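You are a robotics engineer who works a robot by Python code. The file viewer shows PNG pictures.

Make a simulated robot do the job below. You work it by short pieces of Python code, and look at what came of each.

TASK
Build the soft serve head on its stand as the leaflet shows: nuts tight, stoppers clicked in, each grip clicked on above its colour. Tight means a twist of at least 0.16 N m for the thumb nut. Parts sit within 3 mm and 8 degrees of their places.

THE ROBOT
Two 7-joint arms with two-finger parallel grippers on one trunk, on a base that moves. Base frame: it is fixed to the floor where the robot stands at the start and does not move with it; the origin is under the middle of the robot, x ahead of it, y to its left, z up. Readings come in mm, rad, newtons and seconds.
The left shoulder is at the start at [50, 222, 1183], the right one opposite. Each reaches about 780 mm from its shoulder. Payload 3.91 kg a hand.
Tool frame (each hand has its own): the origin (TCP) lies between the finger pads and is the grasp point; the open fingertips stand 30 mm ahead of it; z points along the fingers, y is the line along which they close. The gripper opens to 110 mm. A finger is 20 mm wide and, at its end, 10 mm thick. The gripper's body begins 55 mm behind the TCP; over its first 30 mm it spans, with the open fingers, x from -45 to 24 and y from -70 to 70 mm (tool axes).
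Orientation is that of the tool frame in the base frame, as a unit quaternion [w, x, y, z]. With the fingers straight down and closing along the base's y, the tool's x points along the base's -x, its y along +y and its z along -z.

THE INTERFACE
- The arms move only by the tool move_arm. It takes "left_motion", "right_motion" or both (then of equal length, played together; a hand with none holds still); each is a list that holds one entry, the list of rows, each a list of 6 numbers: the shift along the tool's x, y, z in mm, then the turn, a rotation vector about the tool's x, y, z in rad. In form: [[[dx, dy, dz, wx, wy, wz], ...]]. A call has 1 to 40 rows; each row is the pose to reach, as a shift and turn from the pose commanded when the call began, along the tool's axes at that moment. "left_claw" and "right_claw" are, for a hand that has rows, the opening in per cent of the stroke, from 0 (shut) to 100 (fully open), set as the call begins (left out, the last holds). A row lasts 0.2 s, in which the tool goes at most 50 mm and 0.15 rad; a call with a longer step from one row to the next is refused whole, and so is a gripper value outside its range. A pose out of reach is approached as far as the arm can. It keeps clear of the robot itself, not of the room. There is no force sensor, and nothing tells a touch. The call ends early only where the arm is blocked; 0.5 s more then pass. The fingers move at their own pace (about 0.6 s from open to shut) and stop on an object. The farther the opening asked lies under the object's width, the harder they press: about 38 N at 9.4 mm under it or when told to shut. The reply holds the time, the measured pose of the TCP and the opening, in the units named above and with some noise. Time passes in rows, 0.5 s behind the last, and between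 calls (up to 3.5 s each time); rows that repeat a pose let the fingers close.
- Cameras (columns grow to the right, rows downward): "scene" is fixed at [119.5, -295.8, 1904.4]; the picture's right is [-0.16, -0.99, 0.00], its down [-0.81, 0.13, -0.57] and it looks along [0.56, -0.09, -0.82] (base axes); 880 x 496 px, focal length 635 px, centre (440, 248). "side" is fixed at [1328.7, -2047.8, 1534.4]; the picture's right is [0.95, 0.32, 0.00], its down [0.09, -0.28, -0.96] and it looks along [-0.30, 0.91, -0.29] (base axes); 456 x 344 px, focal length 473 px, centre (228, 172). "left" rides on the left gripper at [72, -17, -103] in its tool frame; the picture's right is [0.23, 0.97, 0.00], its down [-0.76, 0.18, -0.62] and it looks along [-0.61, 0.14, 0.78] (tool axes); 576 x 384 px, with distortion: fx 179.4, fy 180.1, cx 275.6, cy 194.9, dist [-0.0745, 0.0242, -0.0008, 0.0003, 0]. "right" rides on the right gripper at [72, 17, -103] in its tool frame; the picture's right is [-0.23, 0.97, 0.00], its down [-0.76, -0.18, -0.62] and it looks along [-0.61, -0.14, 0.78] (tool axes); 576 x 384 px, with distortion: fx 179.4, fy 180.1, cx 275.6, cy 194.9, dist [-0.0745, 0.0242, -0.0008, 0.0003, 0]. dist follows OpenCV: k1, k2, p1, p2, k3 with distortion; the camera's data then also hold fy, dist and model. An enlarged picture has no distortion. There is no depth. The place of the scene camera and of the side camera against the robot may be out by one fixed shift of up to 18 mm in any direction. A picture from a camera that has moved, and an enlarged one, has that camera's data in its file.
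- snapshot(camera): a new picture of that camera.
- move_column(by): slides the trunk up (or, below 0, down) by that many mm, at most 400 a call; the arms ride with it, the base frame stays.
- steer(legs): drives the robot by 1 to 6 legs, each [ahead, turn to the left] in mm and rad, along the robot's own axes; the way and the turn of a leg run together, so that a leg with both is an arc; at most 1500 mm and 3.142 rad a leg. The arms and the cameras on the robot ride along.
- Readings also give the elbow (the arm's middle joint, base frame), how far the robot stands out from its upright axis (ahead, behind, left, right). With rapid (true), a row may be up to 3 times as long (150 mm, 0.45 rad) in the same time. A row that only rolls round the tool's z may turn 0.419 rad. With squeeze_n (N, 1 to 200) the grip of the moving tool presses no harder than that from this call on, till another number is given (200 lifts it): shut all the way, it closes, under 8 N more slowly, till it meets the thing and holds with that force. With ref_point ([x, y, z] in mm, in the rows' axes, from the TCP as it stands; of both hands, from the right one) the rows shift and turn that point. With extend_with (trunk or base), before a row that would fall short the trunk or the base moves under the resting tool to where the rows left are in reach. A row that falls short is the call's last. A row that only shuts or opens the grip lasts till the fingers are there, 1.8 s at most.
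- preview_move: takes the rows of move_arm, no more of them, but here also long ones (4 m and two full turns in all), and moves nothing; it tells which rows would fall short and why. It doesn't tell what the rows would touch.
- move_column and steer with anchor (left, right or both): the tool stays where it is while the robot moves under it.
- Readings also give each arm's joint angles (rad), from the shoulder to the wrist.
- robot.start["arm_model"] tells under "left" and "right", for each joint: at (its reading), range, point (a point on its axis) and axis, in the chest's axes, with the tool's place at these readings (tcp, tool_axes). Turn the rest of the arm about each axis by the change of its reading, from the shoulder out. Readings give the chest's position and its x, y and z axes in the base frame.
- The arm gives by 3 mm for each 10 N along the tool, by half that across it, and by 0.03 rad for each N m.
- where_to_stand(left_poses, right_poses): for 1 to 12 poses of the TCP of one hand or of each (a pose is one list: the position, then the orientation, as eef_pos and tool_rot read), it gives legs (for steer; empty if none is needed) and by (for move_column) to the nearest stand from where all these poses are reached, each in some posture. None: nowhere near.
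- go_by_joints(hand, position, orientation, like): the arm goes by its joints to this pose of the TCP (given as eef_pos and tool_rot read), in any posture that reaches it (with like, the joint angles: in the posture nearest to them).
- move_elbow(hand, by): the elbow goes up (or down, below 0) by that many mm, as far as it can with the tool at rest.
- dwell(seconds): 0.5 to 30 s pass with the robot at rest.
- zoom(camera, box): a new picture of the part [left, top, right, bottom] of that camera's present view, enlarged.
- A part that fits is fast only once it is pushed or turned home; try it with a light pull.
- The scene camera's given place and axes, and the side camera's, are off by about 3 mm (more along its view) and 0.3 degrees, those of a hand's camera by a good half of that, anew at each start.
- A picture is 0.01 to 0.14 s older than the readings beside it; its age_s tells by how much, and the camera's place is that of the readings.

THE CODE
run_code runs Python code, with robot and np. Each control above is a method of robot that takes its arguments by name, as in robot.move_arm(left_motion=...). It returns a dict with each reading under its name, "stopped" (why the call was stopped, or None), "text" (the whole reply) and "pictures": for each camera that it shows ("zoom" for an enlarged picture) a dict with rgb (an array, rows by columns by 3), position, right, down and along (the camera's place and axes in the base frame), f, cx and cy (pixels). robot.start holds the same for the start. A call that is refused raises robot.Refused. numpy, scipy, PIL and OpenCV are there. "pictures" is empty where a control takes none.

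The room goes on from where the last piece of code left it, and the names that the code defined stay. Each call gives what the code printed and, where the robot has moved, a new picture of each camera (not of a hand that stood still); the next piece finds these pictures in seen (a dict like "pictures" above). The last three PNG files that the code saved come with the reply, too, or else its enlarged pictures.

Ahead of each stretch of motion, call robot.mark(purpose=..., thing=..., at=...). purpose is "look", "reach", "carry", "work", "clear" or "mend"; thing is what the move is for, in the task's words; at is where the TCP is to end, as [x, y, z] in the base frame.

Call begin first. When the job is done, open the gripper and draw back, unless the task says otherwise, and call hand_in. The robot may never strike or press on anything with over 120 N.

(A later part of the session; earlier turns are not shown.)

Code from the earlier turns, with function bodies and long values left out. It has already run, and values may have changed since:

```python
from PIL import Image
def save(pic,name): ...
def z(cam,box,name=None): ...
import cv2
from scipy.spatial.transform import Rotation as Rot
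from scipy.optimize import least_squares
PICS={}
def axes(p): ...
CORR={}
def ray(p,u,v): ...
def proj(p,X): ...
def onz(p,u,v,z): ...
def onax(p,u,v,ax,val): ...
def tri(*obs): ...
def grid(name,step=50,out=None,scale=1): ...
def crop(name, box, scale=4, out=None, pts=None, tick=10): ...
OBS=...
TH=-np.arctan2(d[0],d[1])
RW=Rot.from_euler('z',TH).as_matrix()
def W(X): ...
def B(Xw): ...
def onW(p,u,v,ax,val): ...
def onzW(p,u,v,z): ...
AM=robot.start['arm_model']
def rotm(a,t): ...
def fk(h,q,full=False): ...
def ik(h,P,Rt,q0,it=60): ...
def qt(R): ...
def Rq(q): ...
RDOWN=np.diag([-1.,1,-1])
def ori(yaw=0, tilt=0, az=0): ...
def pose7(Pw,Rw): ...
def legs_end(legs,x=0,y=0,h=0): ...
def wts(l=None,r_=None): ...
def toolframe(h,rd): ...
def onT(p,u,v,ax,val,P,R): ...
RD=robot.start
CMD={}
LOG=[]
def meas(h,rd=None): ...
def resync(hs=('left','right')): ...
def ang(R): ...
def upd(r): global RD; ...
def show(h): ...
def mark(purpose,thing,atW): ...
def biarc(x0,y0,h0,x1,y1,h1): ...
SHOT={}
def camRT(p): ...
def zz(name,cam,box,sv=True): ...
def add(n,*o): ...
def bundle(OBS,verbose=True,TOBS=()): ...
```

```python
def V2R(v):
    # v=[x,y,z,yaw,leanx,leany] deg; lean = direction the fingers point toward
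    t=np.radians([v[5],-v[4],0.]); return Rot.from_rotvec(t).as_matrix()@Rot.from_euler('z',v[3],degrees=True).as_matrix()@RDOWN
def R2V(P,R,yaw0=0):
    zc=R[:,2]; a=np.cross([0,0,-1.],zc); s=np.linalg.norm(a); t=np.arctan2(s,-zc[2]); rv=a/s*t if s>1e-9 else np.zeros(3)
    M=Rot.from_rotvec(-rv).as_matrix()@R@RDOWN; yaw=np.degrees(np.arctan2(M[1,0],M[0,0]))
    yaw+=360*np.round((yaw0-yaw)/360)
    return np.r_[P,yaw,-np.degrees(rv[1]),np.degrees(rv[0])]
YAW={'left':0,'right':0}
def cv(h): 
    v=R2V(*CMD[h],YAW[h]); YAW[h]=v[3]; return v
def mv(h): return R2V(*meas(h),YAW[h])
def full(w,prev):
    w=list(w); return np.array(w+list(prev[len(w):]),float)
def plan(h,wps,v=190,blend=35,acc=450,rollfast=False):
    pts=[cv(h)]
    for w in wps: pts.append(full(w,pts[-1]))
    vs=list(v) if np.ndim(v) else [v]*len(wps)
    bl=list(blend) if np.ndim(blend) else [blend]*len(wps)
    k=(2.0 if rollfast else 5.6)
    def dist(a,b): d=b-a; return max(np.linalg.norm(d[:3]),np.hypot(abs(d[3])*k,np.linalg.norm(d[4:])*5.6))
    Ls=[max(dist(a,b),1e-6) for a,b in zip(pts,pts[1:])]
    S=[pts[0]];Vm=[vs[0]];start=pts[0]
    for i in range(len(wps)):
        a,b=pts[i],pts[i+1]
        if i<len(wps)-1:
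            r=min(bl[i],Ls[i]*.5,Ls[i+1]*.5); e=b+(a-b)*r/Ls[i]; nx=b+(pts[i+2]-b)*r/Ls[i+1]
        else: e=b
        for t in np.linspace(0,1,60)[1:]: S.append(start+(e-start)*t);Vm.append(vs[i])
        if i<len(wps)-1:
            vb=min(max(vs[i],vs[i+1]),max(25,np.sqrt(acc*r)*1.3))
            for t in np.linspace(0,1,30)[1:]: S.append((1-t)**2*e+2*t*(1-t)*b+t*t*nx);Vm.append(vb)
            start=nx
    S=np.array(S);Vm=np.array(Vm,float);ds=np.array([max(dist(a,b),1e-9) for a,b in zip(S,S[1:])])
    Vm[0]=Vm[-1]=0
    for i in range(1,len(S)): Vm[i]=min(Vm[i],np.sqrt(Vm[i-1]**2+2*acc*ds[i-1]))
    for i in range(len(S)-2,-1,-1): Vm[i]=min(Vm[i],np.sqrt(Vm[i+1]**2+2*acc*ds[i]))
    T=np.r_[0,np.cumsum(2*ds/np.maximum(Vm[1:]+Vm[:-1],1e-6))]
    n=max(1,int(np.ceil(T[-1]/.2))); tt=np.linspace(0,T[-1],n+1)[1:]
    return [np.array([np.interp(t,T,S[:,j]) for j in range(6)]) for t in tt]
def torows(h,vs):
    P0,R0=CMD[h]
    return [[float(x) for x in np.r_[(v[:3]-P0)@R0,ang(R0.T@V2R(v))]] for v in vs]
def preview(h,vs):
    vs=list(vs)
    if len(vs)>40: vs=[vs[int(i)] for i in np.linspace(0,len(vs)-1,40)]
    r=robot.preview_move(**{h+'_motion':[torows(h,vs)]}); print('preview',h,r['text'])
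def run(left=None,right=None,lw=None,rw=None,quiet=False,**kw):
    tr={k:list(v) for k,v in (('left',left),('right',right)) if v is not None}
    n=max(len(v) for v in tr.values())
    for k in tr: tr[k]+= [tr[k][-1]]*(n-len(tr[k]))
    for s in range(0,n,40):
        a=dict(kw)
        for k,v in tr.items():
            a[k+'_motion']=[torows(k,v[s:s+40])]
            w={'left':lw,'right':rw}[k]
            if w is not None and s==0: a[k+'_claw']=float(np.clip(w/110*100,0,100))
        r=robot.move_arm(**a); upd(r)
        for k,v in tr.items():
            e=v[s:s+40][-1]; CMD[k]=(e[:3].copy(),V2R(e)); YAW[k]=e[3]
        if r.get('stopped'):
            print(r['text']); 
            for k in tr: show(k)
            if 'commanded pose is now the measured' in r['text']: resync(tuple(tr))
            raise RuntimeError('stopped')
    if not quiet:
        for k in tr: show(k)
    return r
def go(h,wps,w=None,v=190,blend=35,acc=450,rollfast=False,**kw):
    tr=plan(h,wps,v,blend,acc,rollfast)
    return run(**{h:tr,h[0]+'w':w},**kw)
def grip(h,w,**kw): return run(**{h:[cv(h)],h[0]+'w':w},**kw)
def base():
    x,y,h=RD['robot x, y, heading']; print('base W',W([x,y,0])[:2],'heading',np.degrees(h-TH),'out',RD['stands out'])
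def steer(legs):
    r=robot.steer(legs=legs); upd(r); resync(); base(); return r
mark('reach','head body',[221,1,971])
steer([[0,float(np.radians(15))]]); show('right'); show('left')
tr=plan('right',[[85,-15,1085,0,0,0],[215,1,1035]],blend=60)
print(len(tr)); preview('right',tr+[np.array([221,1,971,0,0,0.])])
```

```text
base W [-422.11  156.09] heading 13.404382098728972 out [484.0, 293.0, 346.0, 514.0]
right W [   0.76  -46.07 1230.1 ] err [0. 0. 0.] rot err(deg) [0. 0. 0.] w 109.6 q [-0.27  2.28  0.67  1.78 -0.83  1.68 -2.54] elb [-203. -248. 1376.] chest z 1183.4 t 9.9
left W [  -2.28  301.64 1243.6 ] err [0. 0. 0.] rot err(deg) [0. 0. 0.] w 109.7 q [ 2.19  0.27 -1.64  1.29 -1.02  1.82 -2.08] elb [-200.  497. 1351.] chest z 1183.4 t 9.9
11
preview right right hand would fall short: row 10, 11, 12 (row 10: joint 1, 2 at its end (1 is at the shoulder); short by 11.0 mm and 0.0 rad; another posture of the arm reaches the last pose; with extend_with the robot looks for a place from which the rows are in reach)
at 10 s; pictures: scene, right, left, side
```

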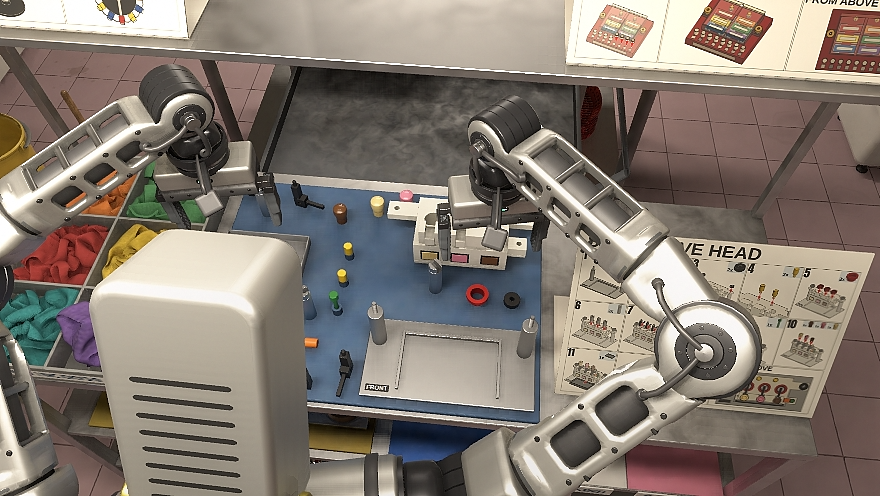

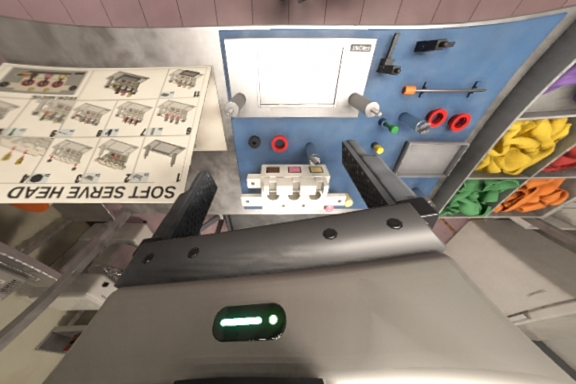

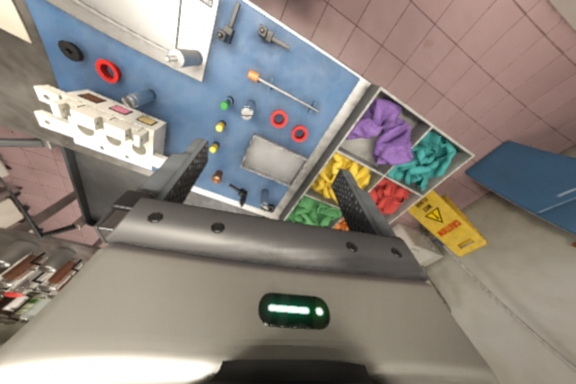

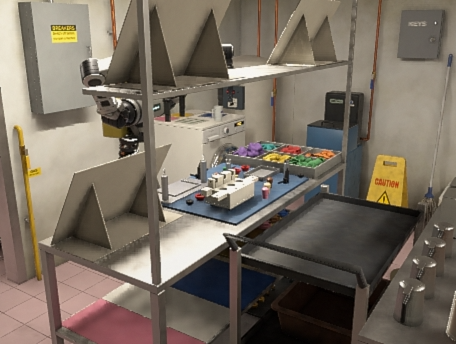

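```python
def chest():
    x,y,hh=RD['robot x, y, heading']; c=np.array(RD['chest position']); A=np.array(RD['chest axes']).T
    U,S_,Vt=np.linalg.svd(A); return W(c),RW.T@(U@Vt)
def fkW(h,q,ch=None):
    c,A=ch or chest(); P,R,pts,_=fk(h,q,True); return c+A@P,A@R,pts@A.T+c
def ikW(h,v,q0,ch=None):
    c,A=ch or chest(); return ik(h,A.T@(np.array(v[:3])-c),A.T@V2R(np.array(v,float)),q0)
q0=np.array(RD['right_joint angles']); print(fkW('right',q0)[0],meas('right')[0])
rng=np.random.default_rng(0)
def sols(h,v,n=40,ch=None):
    lo,hi=np.array(AM[h]['range']).T; out=[]
    for i in range(n):
        q,e=ikW(h,v,rng.uniform(lo,hi),ch)
        if e<1: out.append(q)
    return out
for v in ([221,1,1035,0,0,0],[20,-40,1150,0,0,0]):
    print(v)
    for q in sorted(sols('right',v),key=lambda q:fkW('right',q)[2][3][2]): print(q,'elbow',fkW('right',q)[2][3].round())
```

```text
[  -0.26  -46.05 1231.09] [   0.76  -46.07 1230.1 ]
[221, 1, 1035, 0, 0, 0]
[ 1.29  0.41 -0.61  0.9  -2.37  1.99 -2.74] elbow [ -32.  -92. 1121.]
[ 1.34  0.46 -0.77  0.9  -2.2   1.93 -2.69] elbow [ -32. -105. 1134.]
[ 1.37  0.49 -0.89  0.9   1.04 -1.9   0.48] elbow [ -32. -112. 1143.]
[ 1.44 -0.25  1.07  0.9  -1.17 -1.84 -0.33] elbow [ -50.   74. 1155.]
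[ 1.48  0.55 -1.18  0.9  -1.85  1.79 -2.61] elbow [ -33. -125. 1168.]
[ 1.68  0.57 -1.65  0.9  -1.49  1.62 -2.6 ] elbow [ -35. -131. 1211.]
[ 1.77 -0.29  1.86  0.9  -1.86 -1.52 -0.35] elbow [ -56.   80. 1235.]
[ 1.99  0.43 -2.46  0.9   2.32 -1.33  0.42] elbow [ -44. -101. 1281.]
[ 1.97 -0.17  2.39  0.9   0.78  1.31  2.92] elbow [ -57.   50. 1284.]
[ 2.01  0.4  -2.55  0.9  -0.73  1.3  -2.75] elbow [ -45.  -94. 1287.]
[ 1.99 -0.14  2.48  0.89  0.68  1.29  2.95] elbow [ -57.   41. 1291.]
[20, -40, 1150, 0, 0, 0]
[ 1.76  1.09 -1.26  1.89  1.82 -1.99  1.1 ] elbow [-117. -263. 1218.]
[ 1.76  1.09 -1.26  1.89  1.82 -1.99  1.1 ] elbow [-117. -263. 1218.]
[ 1.76  1.09 -1.26  1.89  1.82 -1.99  1.1 ] elbow [-117. -264. 1219.]
[ 1.76  1.09 -1.26  1.89 -1.32  1.99 -2.05] elbow [-117. -263. 1219.]
[ 2.47  1.04 -2.15  1.89  2.04 -1.66  0.97] elbow [-157. -266. 1306.]
[ 2.49  1.03 -2.18  1.89 -1.1   1.65 -2.18] elbow [-158. -265. 1309.]
[ 2.54  1.02 -2.24  1.89  2.06 -1.62  0.95] elbow [-162. -263. 1316.]
[-0.54  2.15  0.82  1.89  2.09 -1.58  0.93] elbow [-167. -260. 1327.]
[ 2.61  0.98 -2.34  1.89 -1.04  1.58 -2.22] elbow [-167. -259. 1329.]
[-0.52  2.16  0.79  1.89 -1.04  1.57 -2.22] elbow [-168. -259. 1330.]
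[ 2.69  0.94 -2.45  1.89  2.15 -1.52  0.89] elbow [-175. -253. 1344.]
[-0.38  2.27  0.57  1.89  2.21 -1.45  0.84] elbow [-184. -243. 1363.]
[-0.26  2.43  0.35  1.89 -0.78  1.31 -2.43] elbow [-202. -214. 1401.]
[-0.22  2.55  0.24  1.89  2.47 -1.23  0.62] elbow [-212. -191. 1422.]
[-0.22  2.55  0.23  1.89  2.47 -1.23  0.62] elbow [-212. -191. 1422.]
at 10 s; pictures: none, as the robot has not moved
```

```python
for v,qs in (([40,-25,1150,0,0,0],[2.3,.9,-2,1.6,-1.15,1.65,-2.3]),([120,-10,1085,0,0,0],[2.1,.7,-2,1.3,-1.15,1.55,-2.45]),([215,1,1040,0,0,0],[1.85,.55,-2.05,.9,-1.2,1.5,-2.6])):
    q1,e=ikW('right',v,qs); print(v,q1,e)
    for t in np.linspace(0,1,9):
        P,R,pts=fkW('right',q0+(q1-q0)*t); print('  tcp',P.round(),'z-axis',R[:,2],'wrist',pts[5].round(),'elbow',pts[3].round())
```

```text
[40, -25, 1150, 0, 0, 0] [ 2.34  0.99 -2.03  1.81 -1.14  1.68 -2.17] 0.013187858405921103
  tcp [  -0.  -46. 1231.] z-axis [ 0.  0. -1.] wrist [  -0.  -46. 1421.] elbow [-205. -245. 1376.]
  tcp [  -5. -126. 1231.] z-axis [ 0.05  0.11 -0.99] wrist [ -15. -148. 1419.] elbow [-255. -290. 1345.]
  tcp [ -13. -174. 1204.] z-axis [ 0.07  0.26 -0.96] wrist [ -27. -223. 1387.] elbow [-282. -322. 1295.]
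  tcp [ -10. -180. 1165.] z-axis [ 0.05  0.4  -0.92] wrist [ -20. -256. 1339.] elbow [-279. -338. 1241.]
  tcp [   2. -152. 1133.] z-axis [-0.01  0.49 -0.87] wrist [   4. -245. 1299.] elbow [-251. -338. 1200.]
  tcp [  16. -104. 1118.] z-axis [-0.08  0.5  -0.86] wrist [  32. -199. 1282.] elbow [-209. -325. 1184.]
  tcp [  26.  -56. 1118.] z-axis [-0.13  0.41 -0.9 ] wrist [  50. -134. 1290.] elbow [-166. -303. 1199.]
  tcp [  32.  -26. 1128.] z-axis [-0.1   0.23 -0.97] wrist [  52.  -70. 1312.] elbow [-137. -277. 1241.]
  tcp [  40.  -25. 1150.] z-axis [ 0.  0. -1.] wrist [  40.  -25. 1340.] elbow [-135. -251. 1301.]
[120, -10, 1085, 0, 0, 0] [ 2.11  0.83 -2.07  1.52 -1.21  1.51 -2.32] 0.07992170689879677
  tcp [  -0.  -46. 1231.] z-axis [ 0.  0. -1.] wrist [  -0.  -46. 1421.] elbow [-205. -245. 1376.]
  tcp [   7. -132. 1224.] z-axis [ 0.06  0.14 -0.99] wrist [  -4. -159. 1412.] elbow [-250. -292. 1340.]
  tcp [   9. -185. 1187.] z-axis [ 0.08  0.3  -0.95] wrist [  -6. -242. 1368.] elbow [-271. -324. 1286.]
  tcp [  20. -193. 1136.] z-axis [ 0.06  0.45 -0.89] wrist [   9. -278. 1305.] elbow [-263. -338. 1229.]
  tcp [  41. -160. 1090.] z-axis [-0.    0.54 -0.84] wrist [  42. -263. 1249.] elbow [-231. -333. 1185.]
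  tcp [  63. -104. 1062.] z-axis [-0.09  0.55 -0.83] wrist [  80. -207. 1220.] elbow [-183. -313. 1167.]
  tcp [  80.  -46. 1052.] z-axis [-0.15  0.45 -0.88] wrist [ 109. -132. 1219.] elbow [-135. -282. 1180.]
  tcp [  97.  -11. 1059.] z-axis [-0.13  0.26 -0.96] wrist [ 121.  -60. 1240.] elbow [-100. -245. 1222.]
  tcp [ 120.  -10. 1085.] z-axis [ 0. -0. -1.] wrist [ 120.  -10. 1275.] elbow [ -90. -208. 1285.]
[215, 1, 1040, 0, 0, 0] [ 1.86  0.56 -2.03  0.94 -1.19  1.48 -2.6 ] 0.0039174952496873255
  tcp [  -0.  -46. 1231.] z-axis [ 0.  0. -1.] wrist [  -0.  -46. 1421.] elbow [-205. -245. 1376.]
  tcp [  21. -143. 1223.] z-axis [ 0.06  0.2  -0.98] wrist [   9. -181. 1409.] elbow [-244. -296. 1331.]
  tcp [  34. -209. 1174.] z-axis [ 0.1   0.39 -0.92] wrist [  16. -283. 1348.] elbow [-258. -328. 1268.]
  tcp [  53. -223. 1102.] z-axis [ 0.08  0.55 -0.83] wrist [  39. -327. 1260.] elbow [-244. -336. 1204.]
  tcp [  82. -187. 1034.] z-axis [-0.01  0.64 -0.77] wrist [  83. -308. 1180.] elbow [-204. -322. 1155.]
  tcp [ 112. -120.  989.] z-axis [-0.12  0.64 -0.76] wrist [ 135. -241. 1134.] elbow [-150. -288. 1133.]
  tcp [140. -53. 972.] z-axis [-0.2   0.52 -0.83] wrist [ 179. -152. 1130.] elbow [ -96. -241. 1145.]
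  tcp [173. -10. 985.] z-axis [-0.17  0.3  -0.94] wrist [ 206.  -67. 1164.] elbow [ -56. -186. 1186.]
  tcp [ 215.    1. 1040.] z-axis [ 0. -0. -1.] wrist [ 215.    1. 1230.] elbow [ -41. -130. 1250.]
at 10 s; pictures: none, as the robot has not moved
```

```python
zz('r5','right',[215,25,400,150],sv=False); zz('r6','right',[235,130,365,220],sv=False); zz('l5','left',[20,30,180,175],sv=False)
def gbj(h,v,like):
    p=pose7(v[:3],V2R(np.array(v,float)))
    r=robot.go_by_joints(hand=h,position=p[:3],orientation=p[3:],like=[float(x) for x in like]); upd(r)
    CMD[h]=(np.array(v[:3],float),V2R(np.array(v,float))); YAW[h]=v[3]; show(h); return r
v=[25,-25,1160,0,0,0]; q1,e=ikW('right',v,[2.3,.9,-2,1.6,-1.15,1.65,-2.3])
r=gbj('right',v,q1); print(r['text'])
tr=plan('right',[[95,-12,1090,0,0,0],[219,1,1035]],blend=60)
preview('right',tr+[np.array([221,1,971,0,0,0.])])
```

```text
right W [  24.75  -25.34 1159.6 ] err [-0.25 -0.34 -0.4 ] rot err(deg) [ 0.1   0.13 -0.1 ] w 109.6 q [ 2.31  1.02 -1.93  1.85 -1.14  1.74 -2.12] elb [-134. -257. 1290.] chest z 1183.3 t 15.3
time: 15.3
left_eef_pos: [673.6, -89.3, 1243.6]
left_tool_rot: [0.001, 0.015, 1.0, 0.0]
left_width: 109.7
left_joint angles: [2.189, 0.271, -1.644, 1.288, -1.018, 1.82, -2.075]
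left_elbow: [532.4, 150.1, 1351.3]
right_eef_pos: [616.0, -412.2, 1159.6]
right_tool_rot: [-0.001, 0.13, 0.992, 0.001]
right_width: 109.6
right_joint angles: [2.306, 1.025, -1.927, 1.852, -1.136, 1.742, -2.117]
right_elbow: [402.8, -595.5, 1290.1]
trunk travel left (down, up): [-425.0, 57.0]
robot x, y, heading: [230.5, -122.4, -0.025]
stands out: [484.0, 293.0, 346.0, 536.0]
chest position: [233.6, -122.6, 1183.3]
chest axes: [[0.9995, -0.0318, -0.0001], [0.0318, 0.9995, 0.0], [0.0001, 0.0, 1.0]]
preview right every row is in reach
at 15 s; pictures: scene, right, side, 092_zoom.png, 093_zoom.png, 094_zoom.png
```

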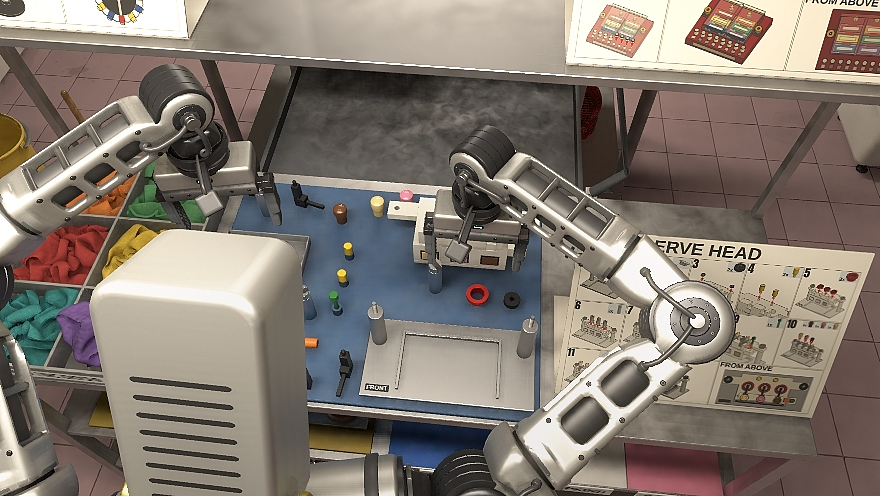

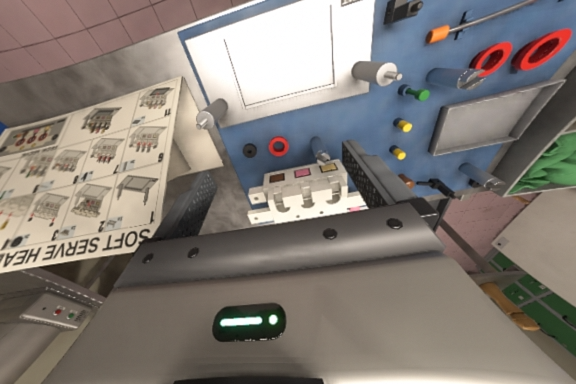

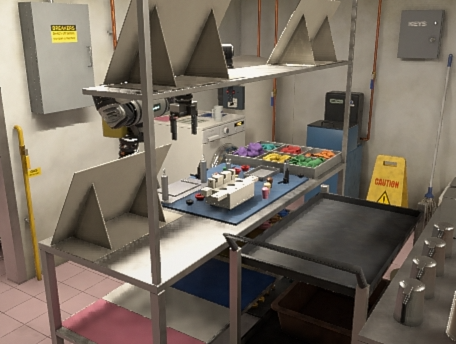

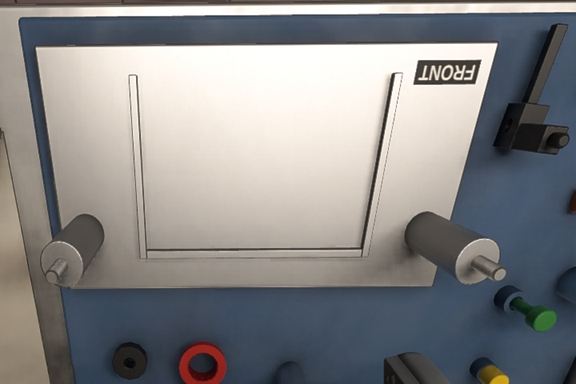

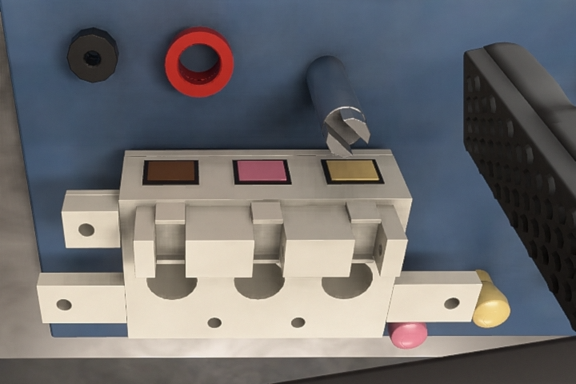

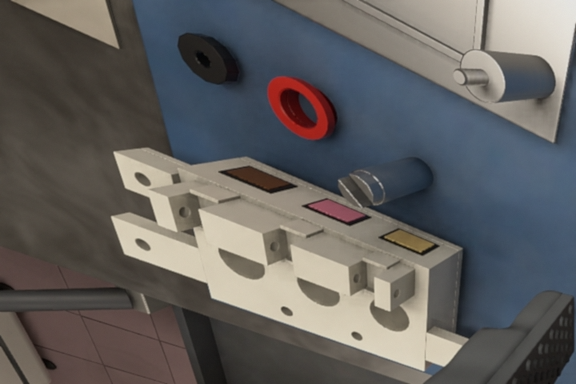

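```python
import os
def quiet_png():
    pass
zz('r7','right',[170,75,266,165],sv=False); zz('r8','right',[325,45,425,112],sv=False); zz('r9','right',[240,135,370,228],sv=False)
run(right=tr,rw=100)
zz('r10','right',[150,60,420,240],sv=False)
def sheet(names,out='sheet.png',cols=2):
    ims=[PICS[n]['rgb'] if isinstance(n,str) else n for n in names]
    H=max(i.shape[0] for i in ims);Wd=max(i.shape[1] for i in ims);rows=(len(ims)+cols-1)//cols
    S_=np.zeros((rows*H,cols*Wd,3),np.uint8)
    for k,i in enumerate(ims): S_[k//cols*H:k//cols*H+i.shape[0],k%cols*Wd:k%cols*Wd+i.shape[1]]=i
    Image.fromarray(S_).save(out)
sheet(['r7','r8','r9','r10'])
```

```text
right W [ 219.95    1.65 1035.  ] err [0.95 0.65 0.  ] rot err(deg) [0.2  0.26 0.02] w 99.8 q [ 1.82  0.55 -1.97  0.91 -1.24  1.5  -2.61] elb [ -39. -128. 1241.] chest z 1181.5 t 17.5
at 18 s; pictures: scene, right, side, sheet.png
```

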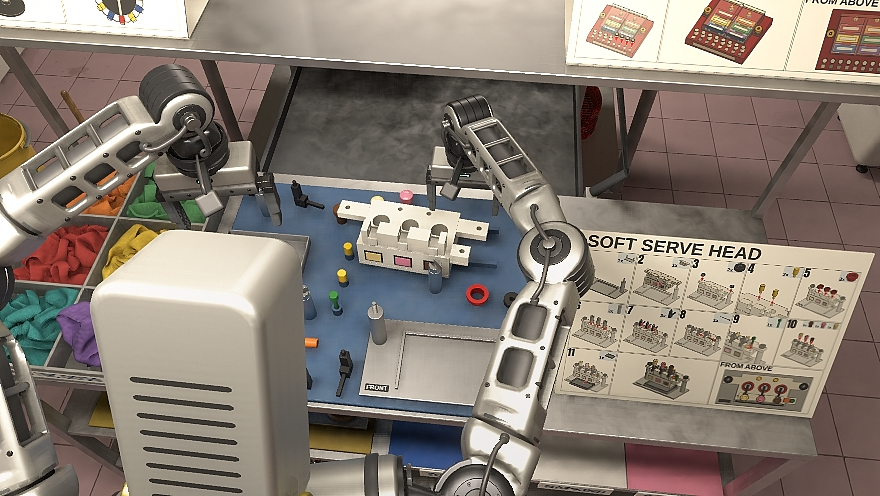

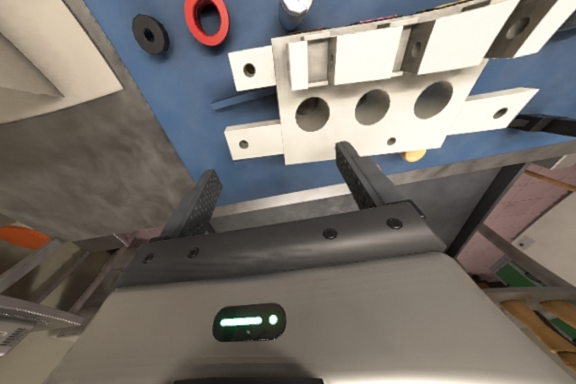

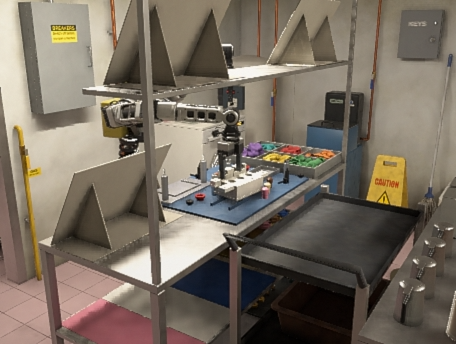

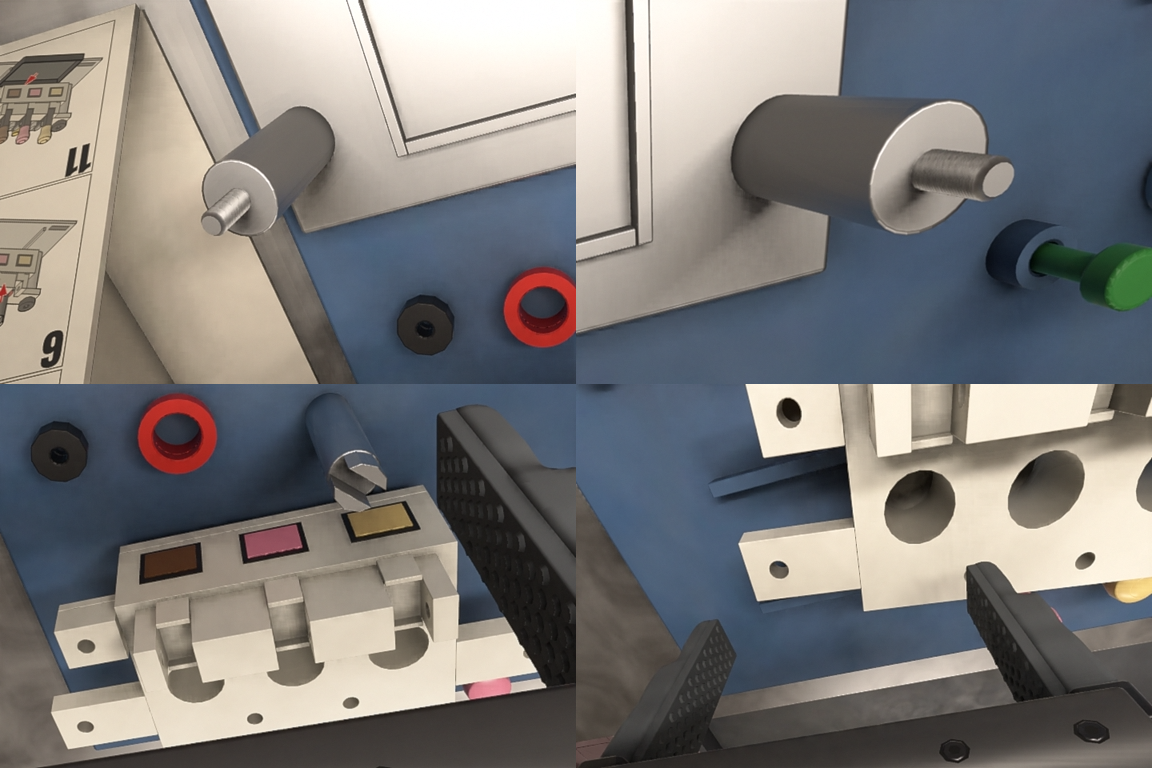

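```python
print(LOG[-1]['text'])
zz('s6','scene',[320,180,520,295]); zz('sd4','side',[195,150,300,230],sv=False); zz('r11','right',[215,0,576,180],sv=False); zz('l6','left',[20,30,260,200],sv=False)
sheet(['sd4','r11','l6'])
```

```text
time: 17.5
left_eef_pos: [673.5, -89.2, 1243.7]
left_tool_rot: [0.001, 0.015, 1.0, 0.0]
left_width: 109.7
left_joint angles: [2.19, 0.271, -1.642, 1.286, -1.018, 1.82, -2.075]
left_elbow: [532.4, 150.1, 1351.3]
right_eef_pos: [811.6, -436.1, 1035.0]
right_tool_rot: [-0.002, 0.129, 0.992, 0.002]
right_width: 99.8
right_joint angles: [1.82, 0.553, -1.969, 0.909, -1.237, 1.501, -2.613]
right_elbow: [528.2, -495.6, 1240.8]
right joints allow a turn about the tool's z of: [5.76, -0.349]
trunk travel left (down, up): [-425.0, 57.0]
robot x, y, heading: [230.5, -122.4, -0.025]
stands out: [634.0, 293.0, 346.0, 429.0]
chest position: [235.2, -122.5, 1181.5]
chest axes: [[0.9995, -0.0318, 0.0], [0.0318, 0.9995, 0.0], [0.0, 0.0, 1.0]]
at 18 s; pictures: s6.png, sheet.png
```

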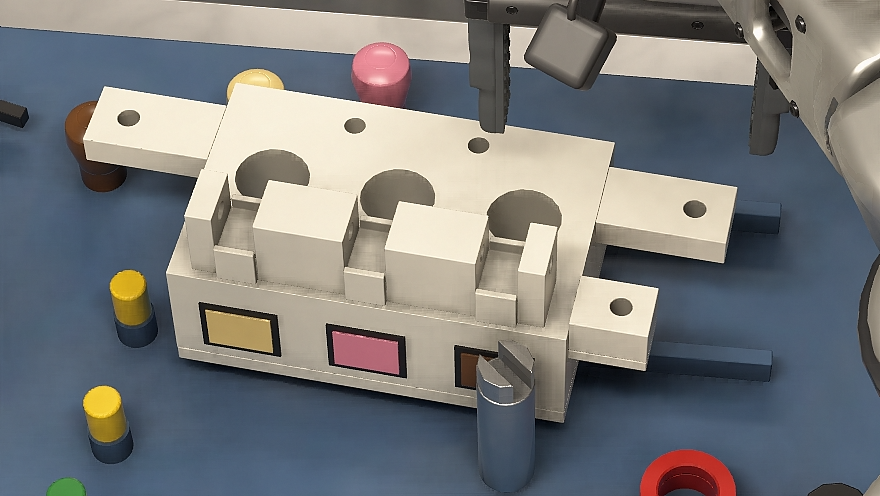

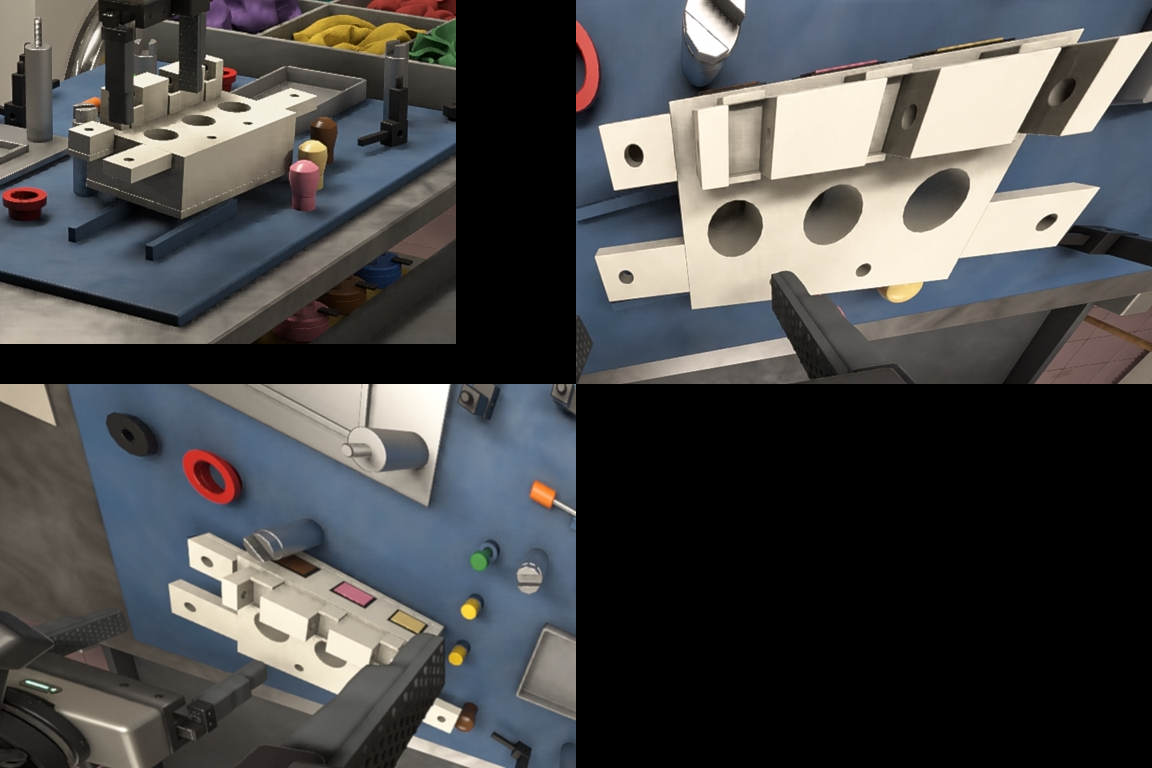

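```python
from scipy.ndimage import map_coordinates, gaussian_filter
def projW(p,Xw): return proj(p,B(Xw))
def circ(c,r,n=36,a0=0,a1=360,ax=2):
    a=np.radians(np.linspace(a0,a1,n,endpoint=(a1-a0<360))); o=[i for i in range(3) if i!=ax]
    P=np.tile(np.array(c,float),(n,1));T=np.zeros((n,3))
    P[:,o[0]]+=r*np.cos(a);P[:,o[1]]+=r*np.sin(a);T[:,o[0]]=-np.sin(a);T[:,o[1]]=np.cos(a); return P,T
def seg(a,b,n=8,m=.08):
    a=np.array(a,float);b=np.array(b,float);t=np.linspace(m,1-m,n)[:,None]
    return a+(b-a)*t,np.tile((b-a)/np.linalg.norm(b-a),(n,1))
def cat(L): return np.concatenate([l[0] for l in L]),np.concatenate([l[1] for l in L])
def xf(PT_,pose):
    R=Rot.from_euler('xyz',[pose[4],pose[5],pose[3]],degrees=True).as_matrix() if len(pose)>4 else Rot.from_euler('z',pose[3],degrees=True).as_matrix()
    return PT_[0]@R.T+np.array(pose[:3]),PT_[1]@R.T
OFF=0.5
def edges(pn,P,T,rng_,thr=4,sig=1.0):
    p=PICS[pn]
    key='sm%g'%sig
    if key not in p: p[key]=np.stack([gaussian_filter(p['rgb'][...,c].astype(float),sig) for c in range(3)])
    im=p[key]; u=projW(p,P); t=projW(p,P+T*.2)-u; t/=np.linalg.norm(t,axis=1)[:,None]+1e-12; n=np.c_[-t[:,1],t[:,0]]
    s=np.arange(-rng_-1,rng_+1.01,.25); q=u[:,None,:]+s[None,:,None]*n[:,None,:]-OFF
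    prof=np.stack([sum(map_coordinates(im[c],[q[...,1]+d*t[:,None,1],q[...,0]+d*t[:,None,0]],order=1,mode='nearest') for d in(-1,0,1))/3 for c in range(3)],-1)
    g=np.linalg.norm(prof[:,4:]-prof[:,:-4],axis=-1); ss=s[2:-2]
    k=np.argmax(g*np.exp(-.5*(ss/(rng_*1.2))**2),axis=1); k=np.clip(k,1,len(ss)-2); i=np.arange(len(u))
    for _ in range(3):
        k=np.clip(k+np.where(g[i,k+1]>g[i,k],1,np.where(g[i,k-1]>g[i,k],-1,0)),1,len(ss)-2)
    a,b,c=g[i,k-1],g[i,k],g[i,k+1]; d=np.clip(.5*(a-c)/np.minimum(a-2*b+c,-1e-9),-1,1)*.25
    H,Wd=im.shape[1:]
    ok=(b>thr)&(u[:,0]>3)&(u[:,0]<Wd-3)&(u[:,1]>3)&(u[:,1]<H-3)&(k>1)&(k<len(ss)-2)
    return u+n*(ss[k]+d)[:,None],n,ok
def fit(model,x0,pics,sig=None,rngs=(6,3,2),thr=4,verbose=True,scale=.5):
    # model(x,picname)->(P,T) in W
    x=np.array(x0,float); sig=np.array(sig if sig is not None else [1e3]*len(x),float)
    for rg in rngs:
        E={pn:edges(pn,*model(x,pn),rg,thr) for pn in pics}
        def f(y):
            r=[(y-x0)/sig*scale]
            for pn,(e,n,ok) in E.items(): r.append((((projW(pn,model(y,pn)[0])-e)*n).sum(1))[ok])
            return np.concatenate(r)
        s=least_squares(f,x,loss='cauchy',f_scale=max(scale,rg/5)); x=s.x
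    if verbose:
        o=[]
        for pn,(e,n,ok) in E.items():
            rr=(((projW(pn,model(x,pn)[0])-e)*n).sum(1))[ok]; o.append('%s %d/%d med %.2f'%(pn,(abs(rr)<1).sum(),len(ok),np.median(abs(rr)) if len(rr) else -1))
        print('fit',x,'|','; '.join(o))
    return x
def ov(pn,P,scale=1,col=(0,255,0),im=None):
    im=(PICS[pn]['rgb'] if im is None else im).copy()
    if scale!=1 and im.shape[0]==PICS[pn]['rgb'].shape[0]: im=cv2.resize(im,None,fx=scale,fy=scale,interpolation=cv2.INTER_CUBIC)
    for q in np.atleast_2d(projW(pn,P)):
        x,y=int(np.floor(q[0]*scale)),int(np.floor(q[1]*scale))
        if 0<=x<im.shape[1]-1 and 0<=y<im.shape[0]-1: im[y:y+2,x:x+2]=col
    return im
BD=dict(bx=-19.5,br=16.,er=4.8,sx=16.,sy=27.5,sr=4.5,xb=30.,xf=-80.,hw=85.,ew=16.,el=141.,tx=-62.5,ty=-104.5,tz=5.3,tr=4.8,lf=-76.,lb=-50.5,lz=35.5,gw=8.6)
def body(d=BD,lug=True):
    L=[circ([0,s*125,0],d['er'],20) for s in(1,-1)]+[circ([d['sx'],s*d['sy'],0],d['sr'],20) for s in(1,-1)]
    L+=[circ([d['bx'],y,0],d['br'],24,-110,110) for y in(-55,0,55)]+[circ([d['tx'],d['ty'],d['tz']],d['tr'],20)]
    L+=[seg([d['xb'],-d['hw'],0],[d['xb'],d['hw'],0],24)]
    for s in(1,-1):
        L+=[seg([d['ew'],s*d['hw'],0],[d['ew'],s*d['el'],0]),seg([-d['ew'],s*d['hw'],0],[-d['ew'],s*d['el'],0]),seg([-d['ew'],s*d['el'],0],[d['ew'],s*d['el'],0]),seg([d['ew'],s*d['hw'],0],[d['xb'],s*d['hw'],0],4)]
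        if lug:
            a,b=s*d['gw'],s*(55-d['gw'])
            L+=[seg([d['lf'],a,d['lz']],[d['lf'],b,d['lz']]),seg([d['lb'],a,d['lz']],[d['lb'],b,d['lz']]),seg([d['lf'],a,d['lz']],[d['lb'],a,d['lz']],6),seg([d['lf'],b,d['lz']],[d['lb'],b,d['lz']],6)]
    return cat(L)
def ptfit(obs,x0,free=4):
    f=lambda x:np.concatenate([projW(pn,xf((np.array([X],float),np.zeros((1,3))),x)[0][0])-[u,v] for pn,X,u,v in obs])
    s=least_squares(f,x0); print('ptfit',s.x,np.abs(s.fun).max()); return s.x
x=ptfit([('s6',[0,125,0],128,118),('s6',[0,-125,0],695,209),('s6',[16,27.5,0],355,126),('s6',[16,-27.5,0],478,146),('r11',[0,125,0],470,222),('r11',[0,-125,0],50,277),('r11',[-62.5,-104.5,5.3],58,155),('sd4',[0,125,0],295,96),('sd4',[0,-125,0],128,160),('l6',[0,-125,0],190,222)],[230,85,963,-5,0,0])
M=body()
for pics in (['s6'],['r11'],['l6'],['s6','r11','l6','sd4']):
    xb=fit(lambda x,pn:xf(M,x),x,pics)
sheet([ov(n,xf(M,xb)[0]) for n in['s6','r11','l6','sd4']])
```

```text
ptfit [223.08  94.39 960.01  -5.56  -0.22   3.02] 2.389324421494962
fit [222.36  94.28 961.05  -5.53  -0.28   3.42] | s6 298/308 med 0.22
fit [223.37  94.06 961.58  -5.57  -0.47   3.02] | r11 259/308 med 0.26
fit [222.62  96.94 960.53  -5.55  -0.27   3.  ] | l6 234/308 med 0.29
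fit [223.21  94.44 960.    -5.63  -0.38   3.34] | s6 293/308 med 0.28; r11 134/308 med 1.10; l6 109/308 med 0.73; sd4 267/308 med 0.34
at 18 s; pictures: sheet.png
```

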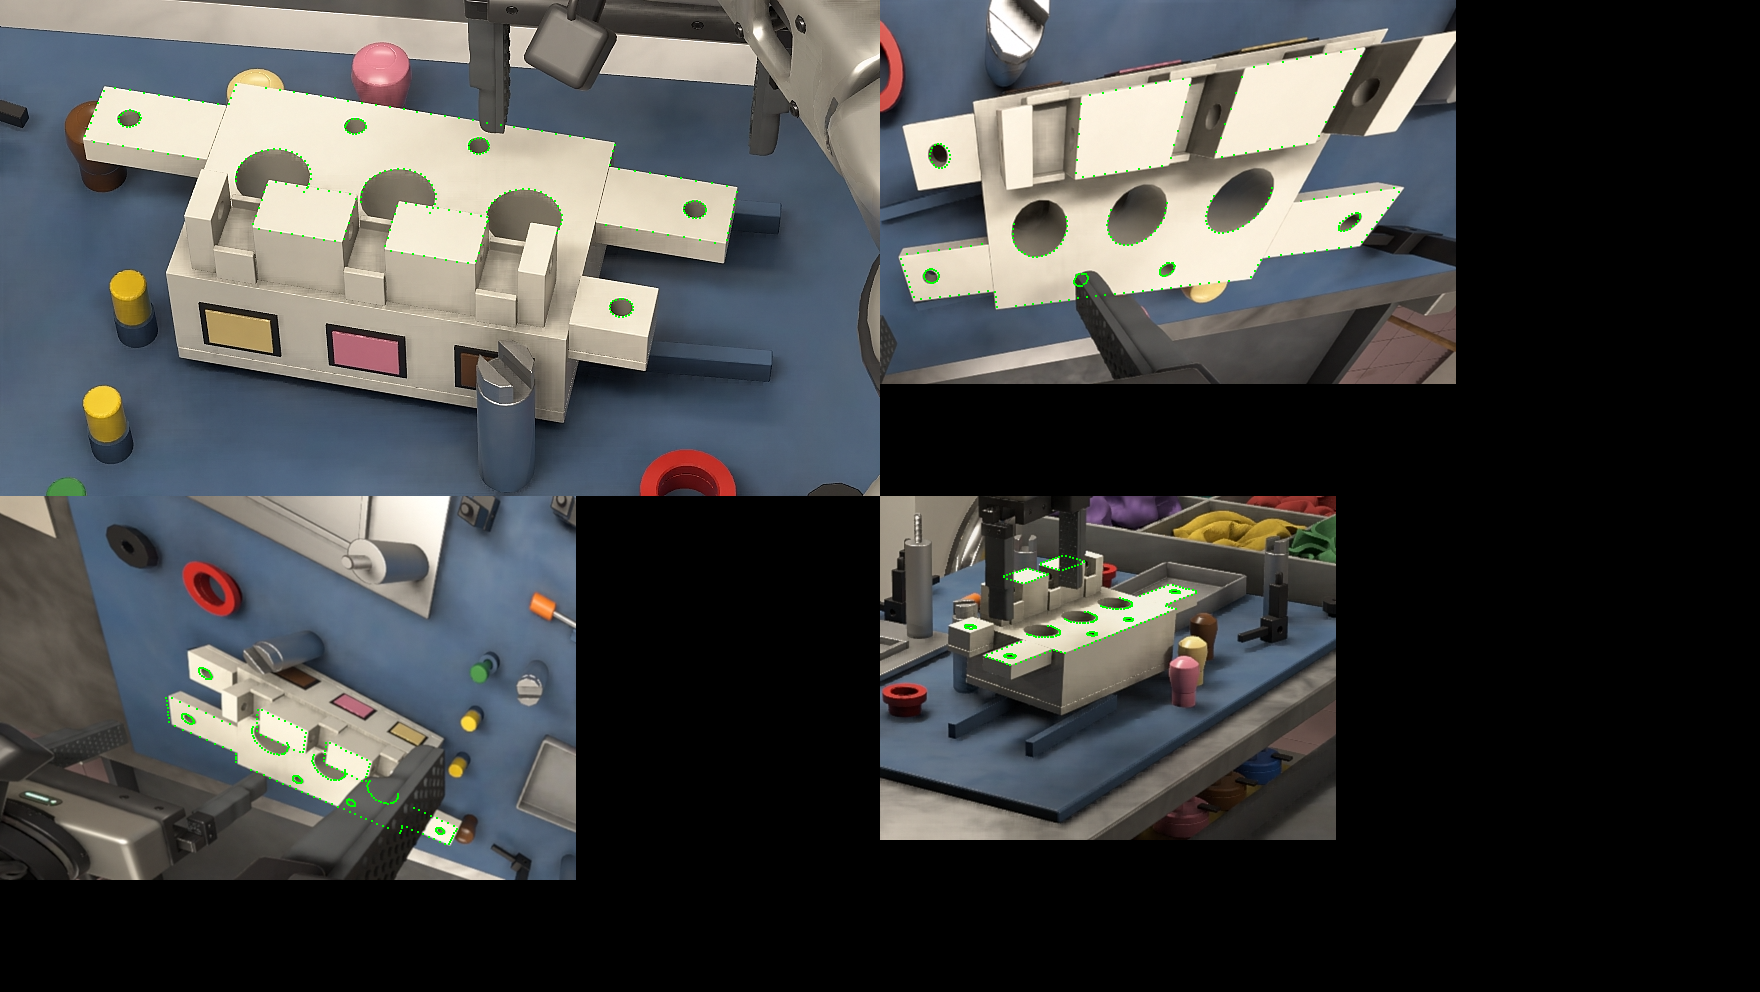

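```python
SD=dict(pf=-103.,pb=41.,pw=145.,pz=-98.,rf=-88.,ro=85.5,ri=80.5,rb=16.5,rbi=11.5,rz=-91.,pr=15.,sr=3.3,sz=28.)
def stand(d=SD):
    L=[circ([0,s*125,0],d['pr'],32) for s in(1,-1)]+[circ([0,s*125,d['sz']],d['sr'],16) for s in(1,-1)]
    z=d['pz']
    L+=[seg([d['pb'],-100,z],[d['pb'],100,z],16)]
    for s in(1,-1):
        L+=[seg([d['pf'],s*d['pw'],z],[-25,s*d['pw'],z],10)]
        L+=[seg([d['rf'],s*d['ro'],d['rz']],[d['rb'],s*d['ro'],d['rz']],10),seg([d['rf'],s*d['ri'],d['rz']],[d['rbi'],s*d['ri'],d['rz']],10)]
    return cat(L)
print([onzW('r5',*uv,897).round(1) for uv in[(36,46),(497,43),(432,287),(66,289)]])
print([onzW('r5',*uv,904).round(1) for uv in[(129,75),(137,75),(139,258),(146,251),(362,251),(371,257),(394,73),(403,73)]])
print([onzW('s5',*uv,904).round(1) for uv in[(212,383),(225,384),(247,147),(259,148),(642,182),(654,183),(629,424),(642,425)]])
xs=[1.5,-.2,995,0]
Ms=stand()
sheet([ov(n,xf(Ms,xs)[0]) for n in['s5','r5','r7','r8']])
```

```text
[array([-102. , -144.5,  897. ]), array([-103. ,  144.1,  897. ]), array([ 41.5, 145.5, 897. ]), array([  42.9, -147.8,  897. ])]
[array([-87.9, -86.5, 904. ]), array([-87.8, -81.4, 904. ]), array([ 18.5, -87. , 904. ]), array([ 13.7, -81.4, 904. ]), array([ 13.8,  82. , 904. ]), array([ 18. ,  89.8, 904. ]), array([-88.6,  81.2, 904. ]), array([-88.6,  86.9, 904. ])]
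[array([-87.9,  85.4, 904. ]), array([-87.7,  80.2, 904. ]), array([ 18.,  86., 904.]), array([ 18. ,  80.9, 904. ]), array([ 19.2, -81.1, 904. ]), array([ 19.3, -86.1, 904. ]), array([-87.4, -81.6, 904. ]), array([-87.3, -86.7, 904. ])]
at 18 s; pictures: sheet.png
```

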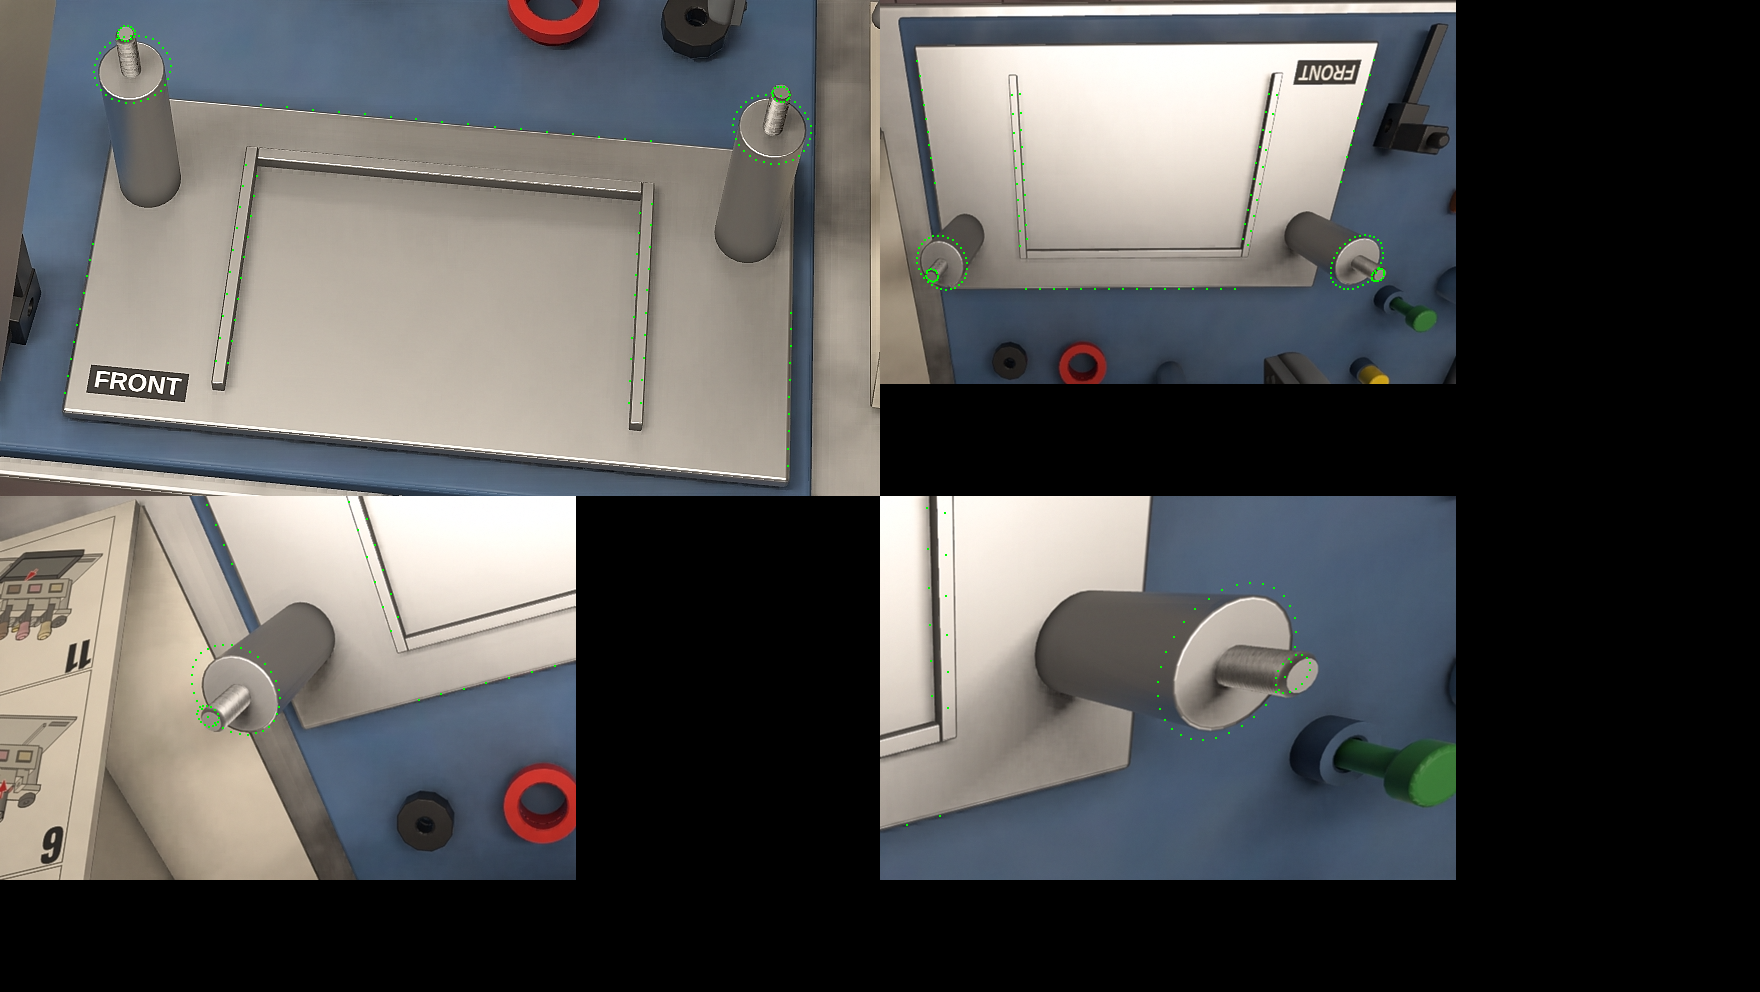

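```python
SD.update(pr=13.,sr=3.6,ro=86.2,ri=81.2,rf=-89.,pb=40.5)
Ms=stand()
SHOTsave=dict(SHOT); SHOT.clear()
for pics in (['r0','r1','r2'],['r3'],['r5'],['r7','r8'],['l0'],['l2'],['s5']):
    fit(lambda x,pn:xf(Ms,x),[1.5,-.2,995,0,0,0],pics,rngs=(8,4,2),sig=[5,5,5,1,.3,.3])
M=body()
for pics in (['r6'],['r9'],['l0'],['l5'],['s2'],['sd3']):
    fit(lambda x,pn:xf(M,x),[241.5,1,963,0,0,0],pics,rngs=(6,3,2),sig=[5,5,5,1,.3,.3])
for n in ['r0','r3','r5','r7','r10']:
    p=PICS[n]
    if 'tool' in p:
        P,R=p['tool']; print(n,(W(p['position'])-P)@R, (axes(p)@RW@R).round(4).ravel())
for l in LOG: print(l['right_eef_pos'],l['right_tool_rot'],l['left_eef_pos'],l['left_tool_rot'])
```

```text
fit [  2.25  -0.55 994.89   0.11  -0.18  -0.47] | r0 126/172 med 0.30; r1 112/172 med 0.35; r2 55/172 med 0.27
fit [  2.73   0.62 993.74   0.36   0.2    0.05] | r3 133/172 med 0.34
fit [  2.06   0.42 994.2    0.31   0.04   0.32] | r5 128/172 med 0.36
fit [  2.8    0.5  995.25   0.22   0.33   0.47] | r7 54/172 med 0.29; r8 24/172 med 0.65
fit [  5.63  -1.98 991.86  -0.36  -0.93   0.14] | l0 81/172 med 0.32
fit [  2.37  -0.02 992.16  -0.09  -1.02   0.42] | l2 82/172 med 0.43
fit [  2.89  -0.14 991.47   0.32   0.08   0.04] | s5 118/172 med 0.42
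fit [241.78   1.23 963.77   0.29  -0.02  -0.2 ] | r6 301/308 med 0.23
fit [242.48   2.03 963.15   0.29   0.02  -0.08] | r9 243/308 med 0.29
fit [240.44   2.83 964.17   0.18   0.06  -0.42] | l0 162/308 med 0.21
fit [241.87   3.17 962.1    0.26   0.02  -0.31] | l5 261/308 med 0.32
fit [240.65   0.94 963.73   0.32   0.05  -0.19] | s2 296/308 med 0.24
fit [236.68   8.15 959.48  -0.09   0.04  -0.06] | sd3 280/308 med 0.31
r5 [  73.71   16.6  -102.8 ] [-0.23  0.97 -0.   -0.76 -0.18 -0.62 -0.61 -0.14  0.78]
r7 [  71.16   17.38 -102.21] [-0.23  0.97 -0.   -0.76 -0.18 -0.62 -0.61 -0.14  0.78]
r10 [  73.39   17.16 -102.91] [-0.23  0.97  0.   -0.76 -0.18 -0.62 -0.61 -0.14  0.78]
[496.8, -506.9, 1229.1] [0.0, 0.146, 0.989, 0.0] [666.7, -204.5, 1240.8] [0.0, 0.146, 0.989, 0.0]
[587.5, -426.1, 1230.1] [0.0, 0.017, 1.0, 0.0] [673.6, -89.2, 1243.6] [0.001, 0.015, 1.0, 0.0]
[616.0, -412.2, 1159.6] [-0.001, 0.13, 0.992, 0.001] [673.6, -89.3, 1243.6] [0.001, 0.015, 1.0, 0.0]
[811.6, -436.1, 1035.0] [-0.002, 0.129, 0.992, 0.002] [673.5, -89.2, 1243.7] [0.001, 0.015, 1.0, 0.0]
at 18 s; pictures: none, as the robot has not moved
```

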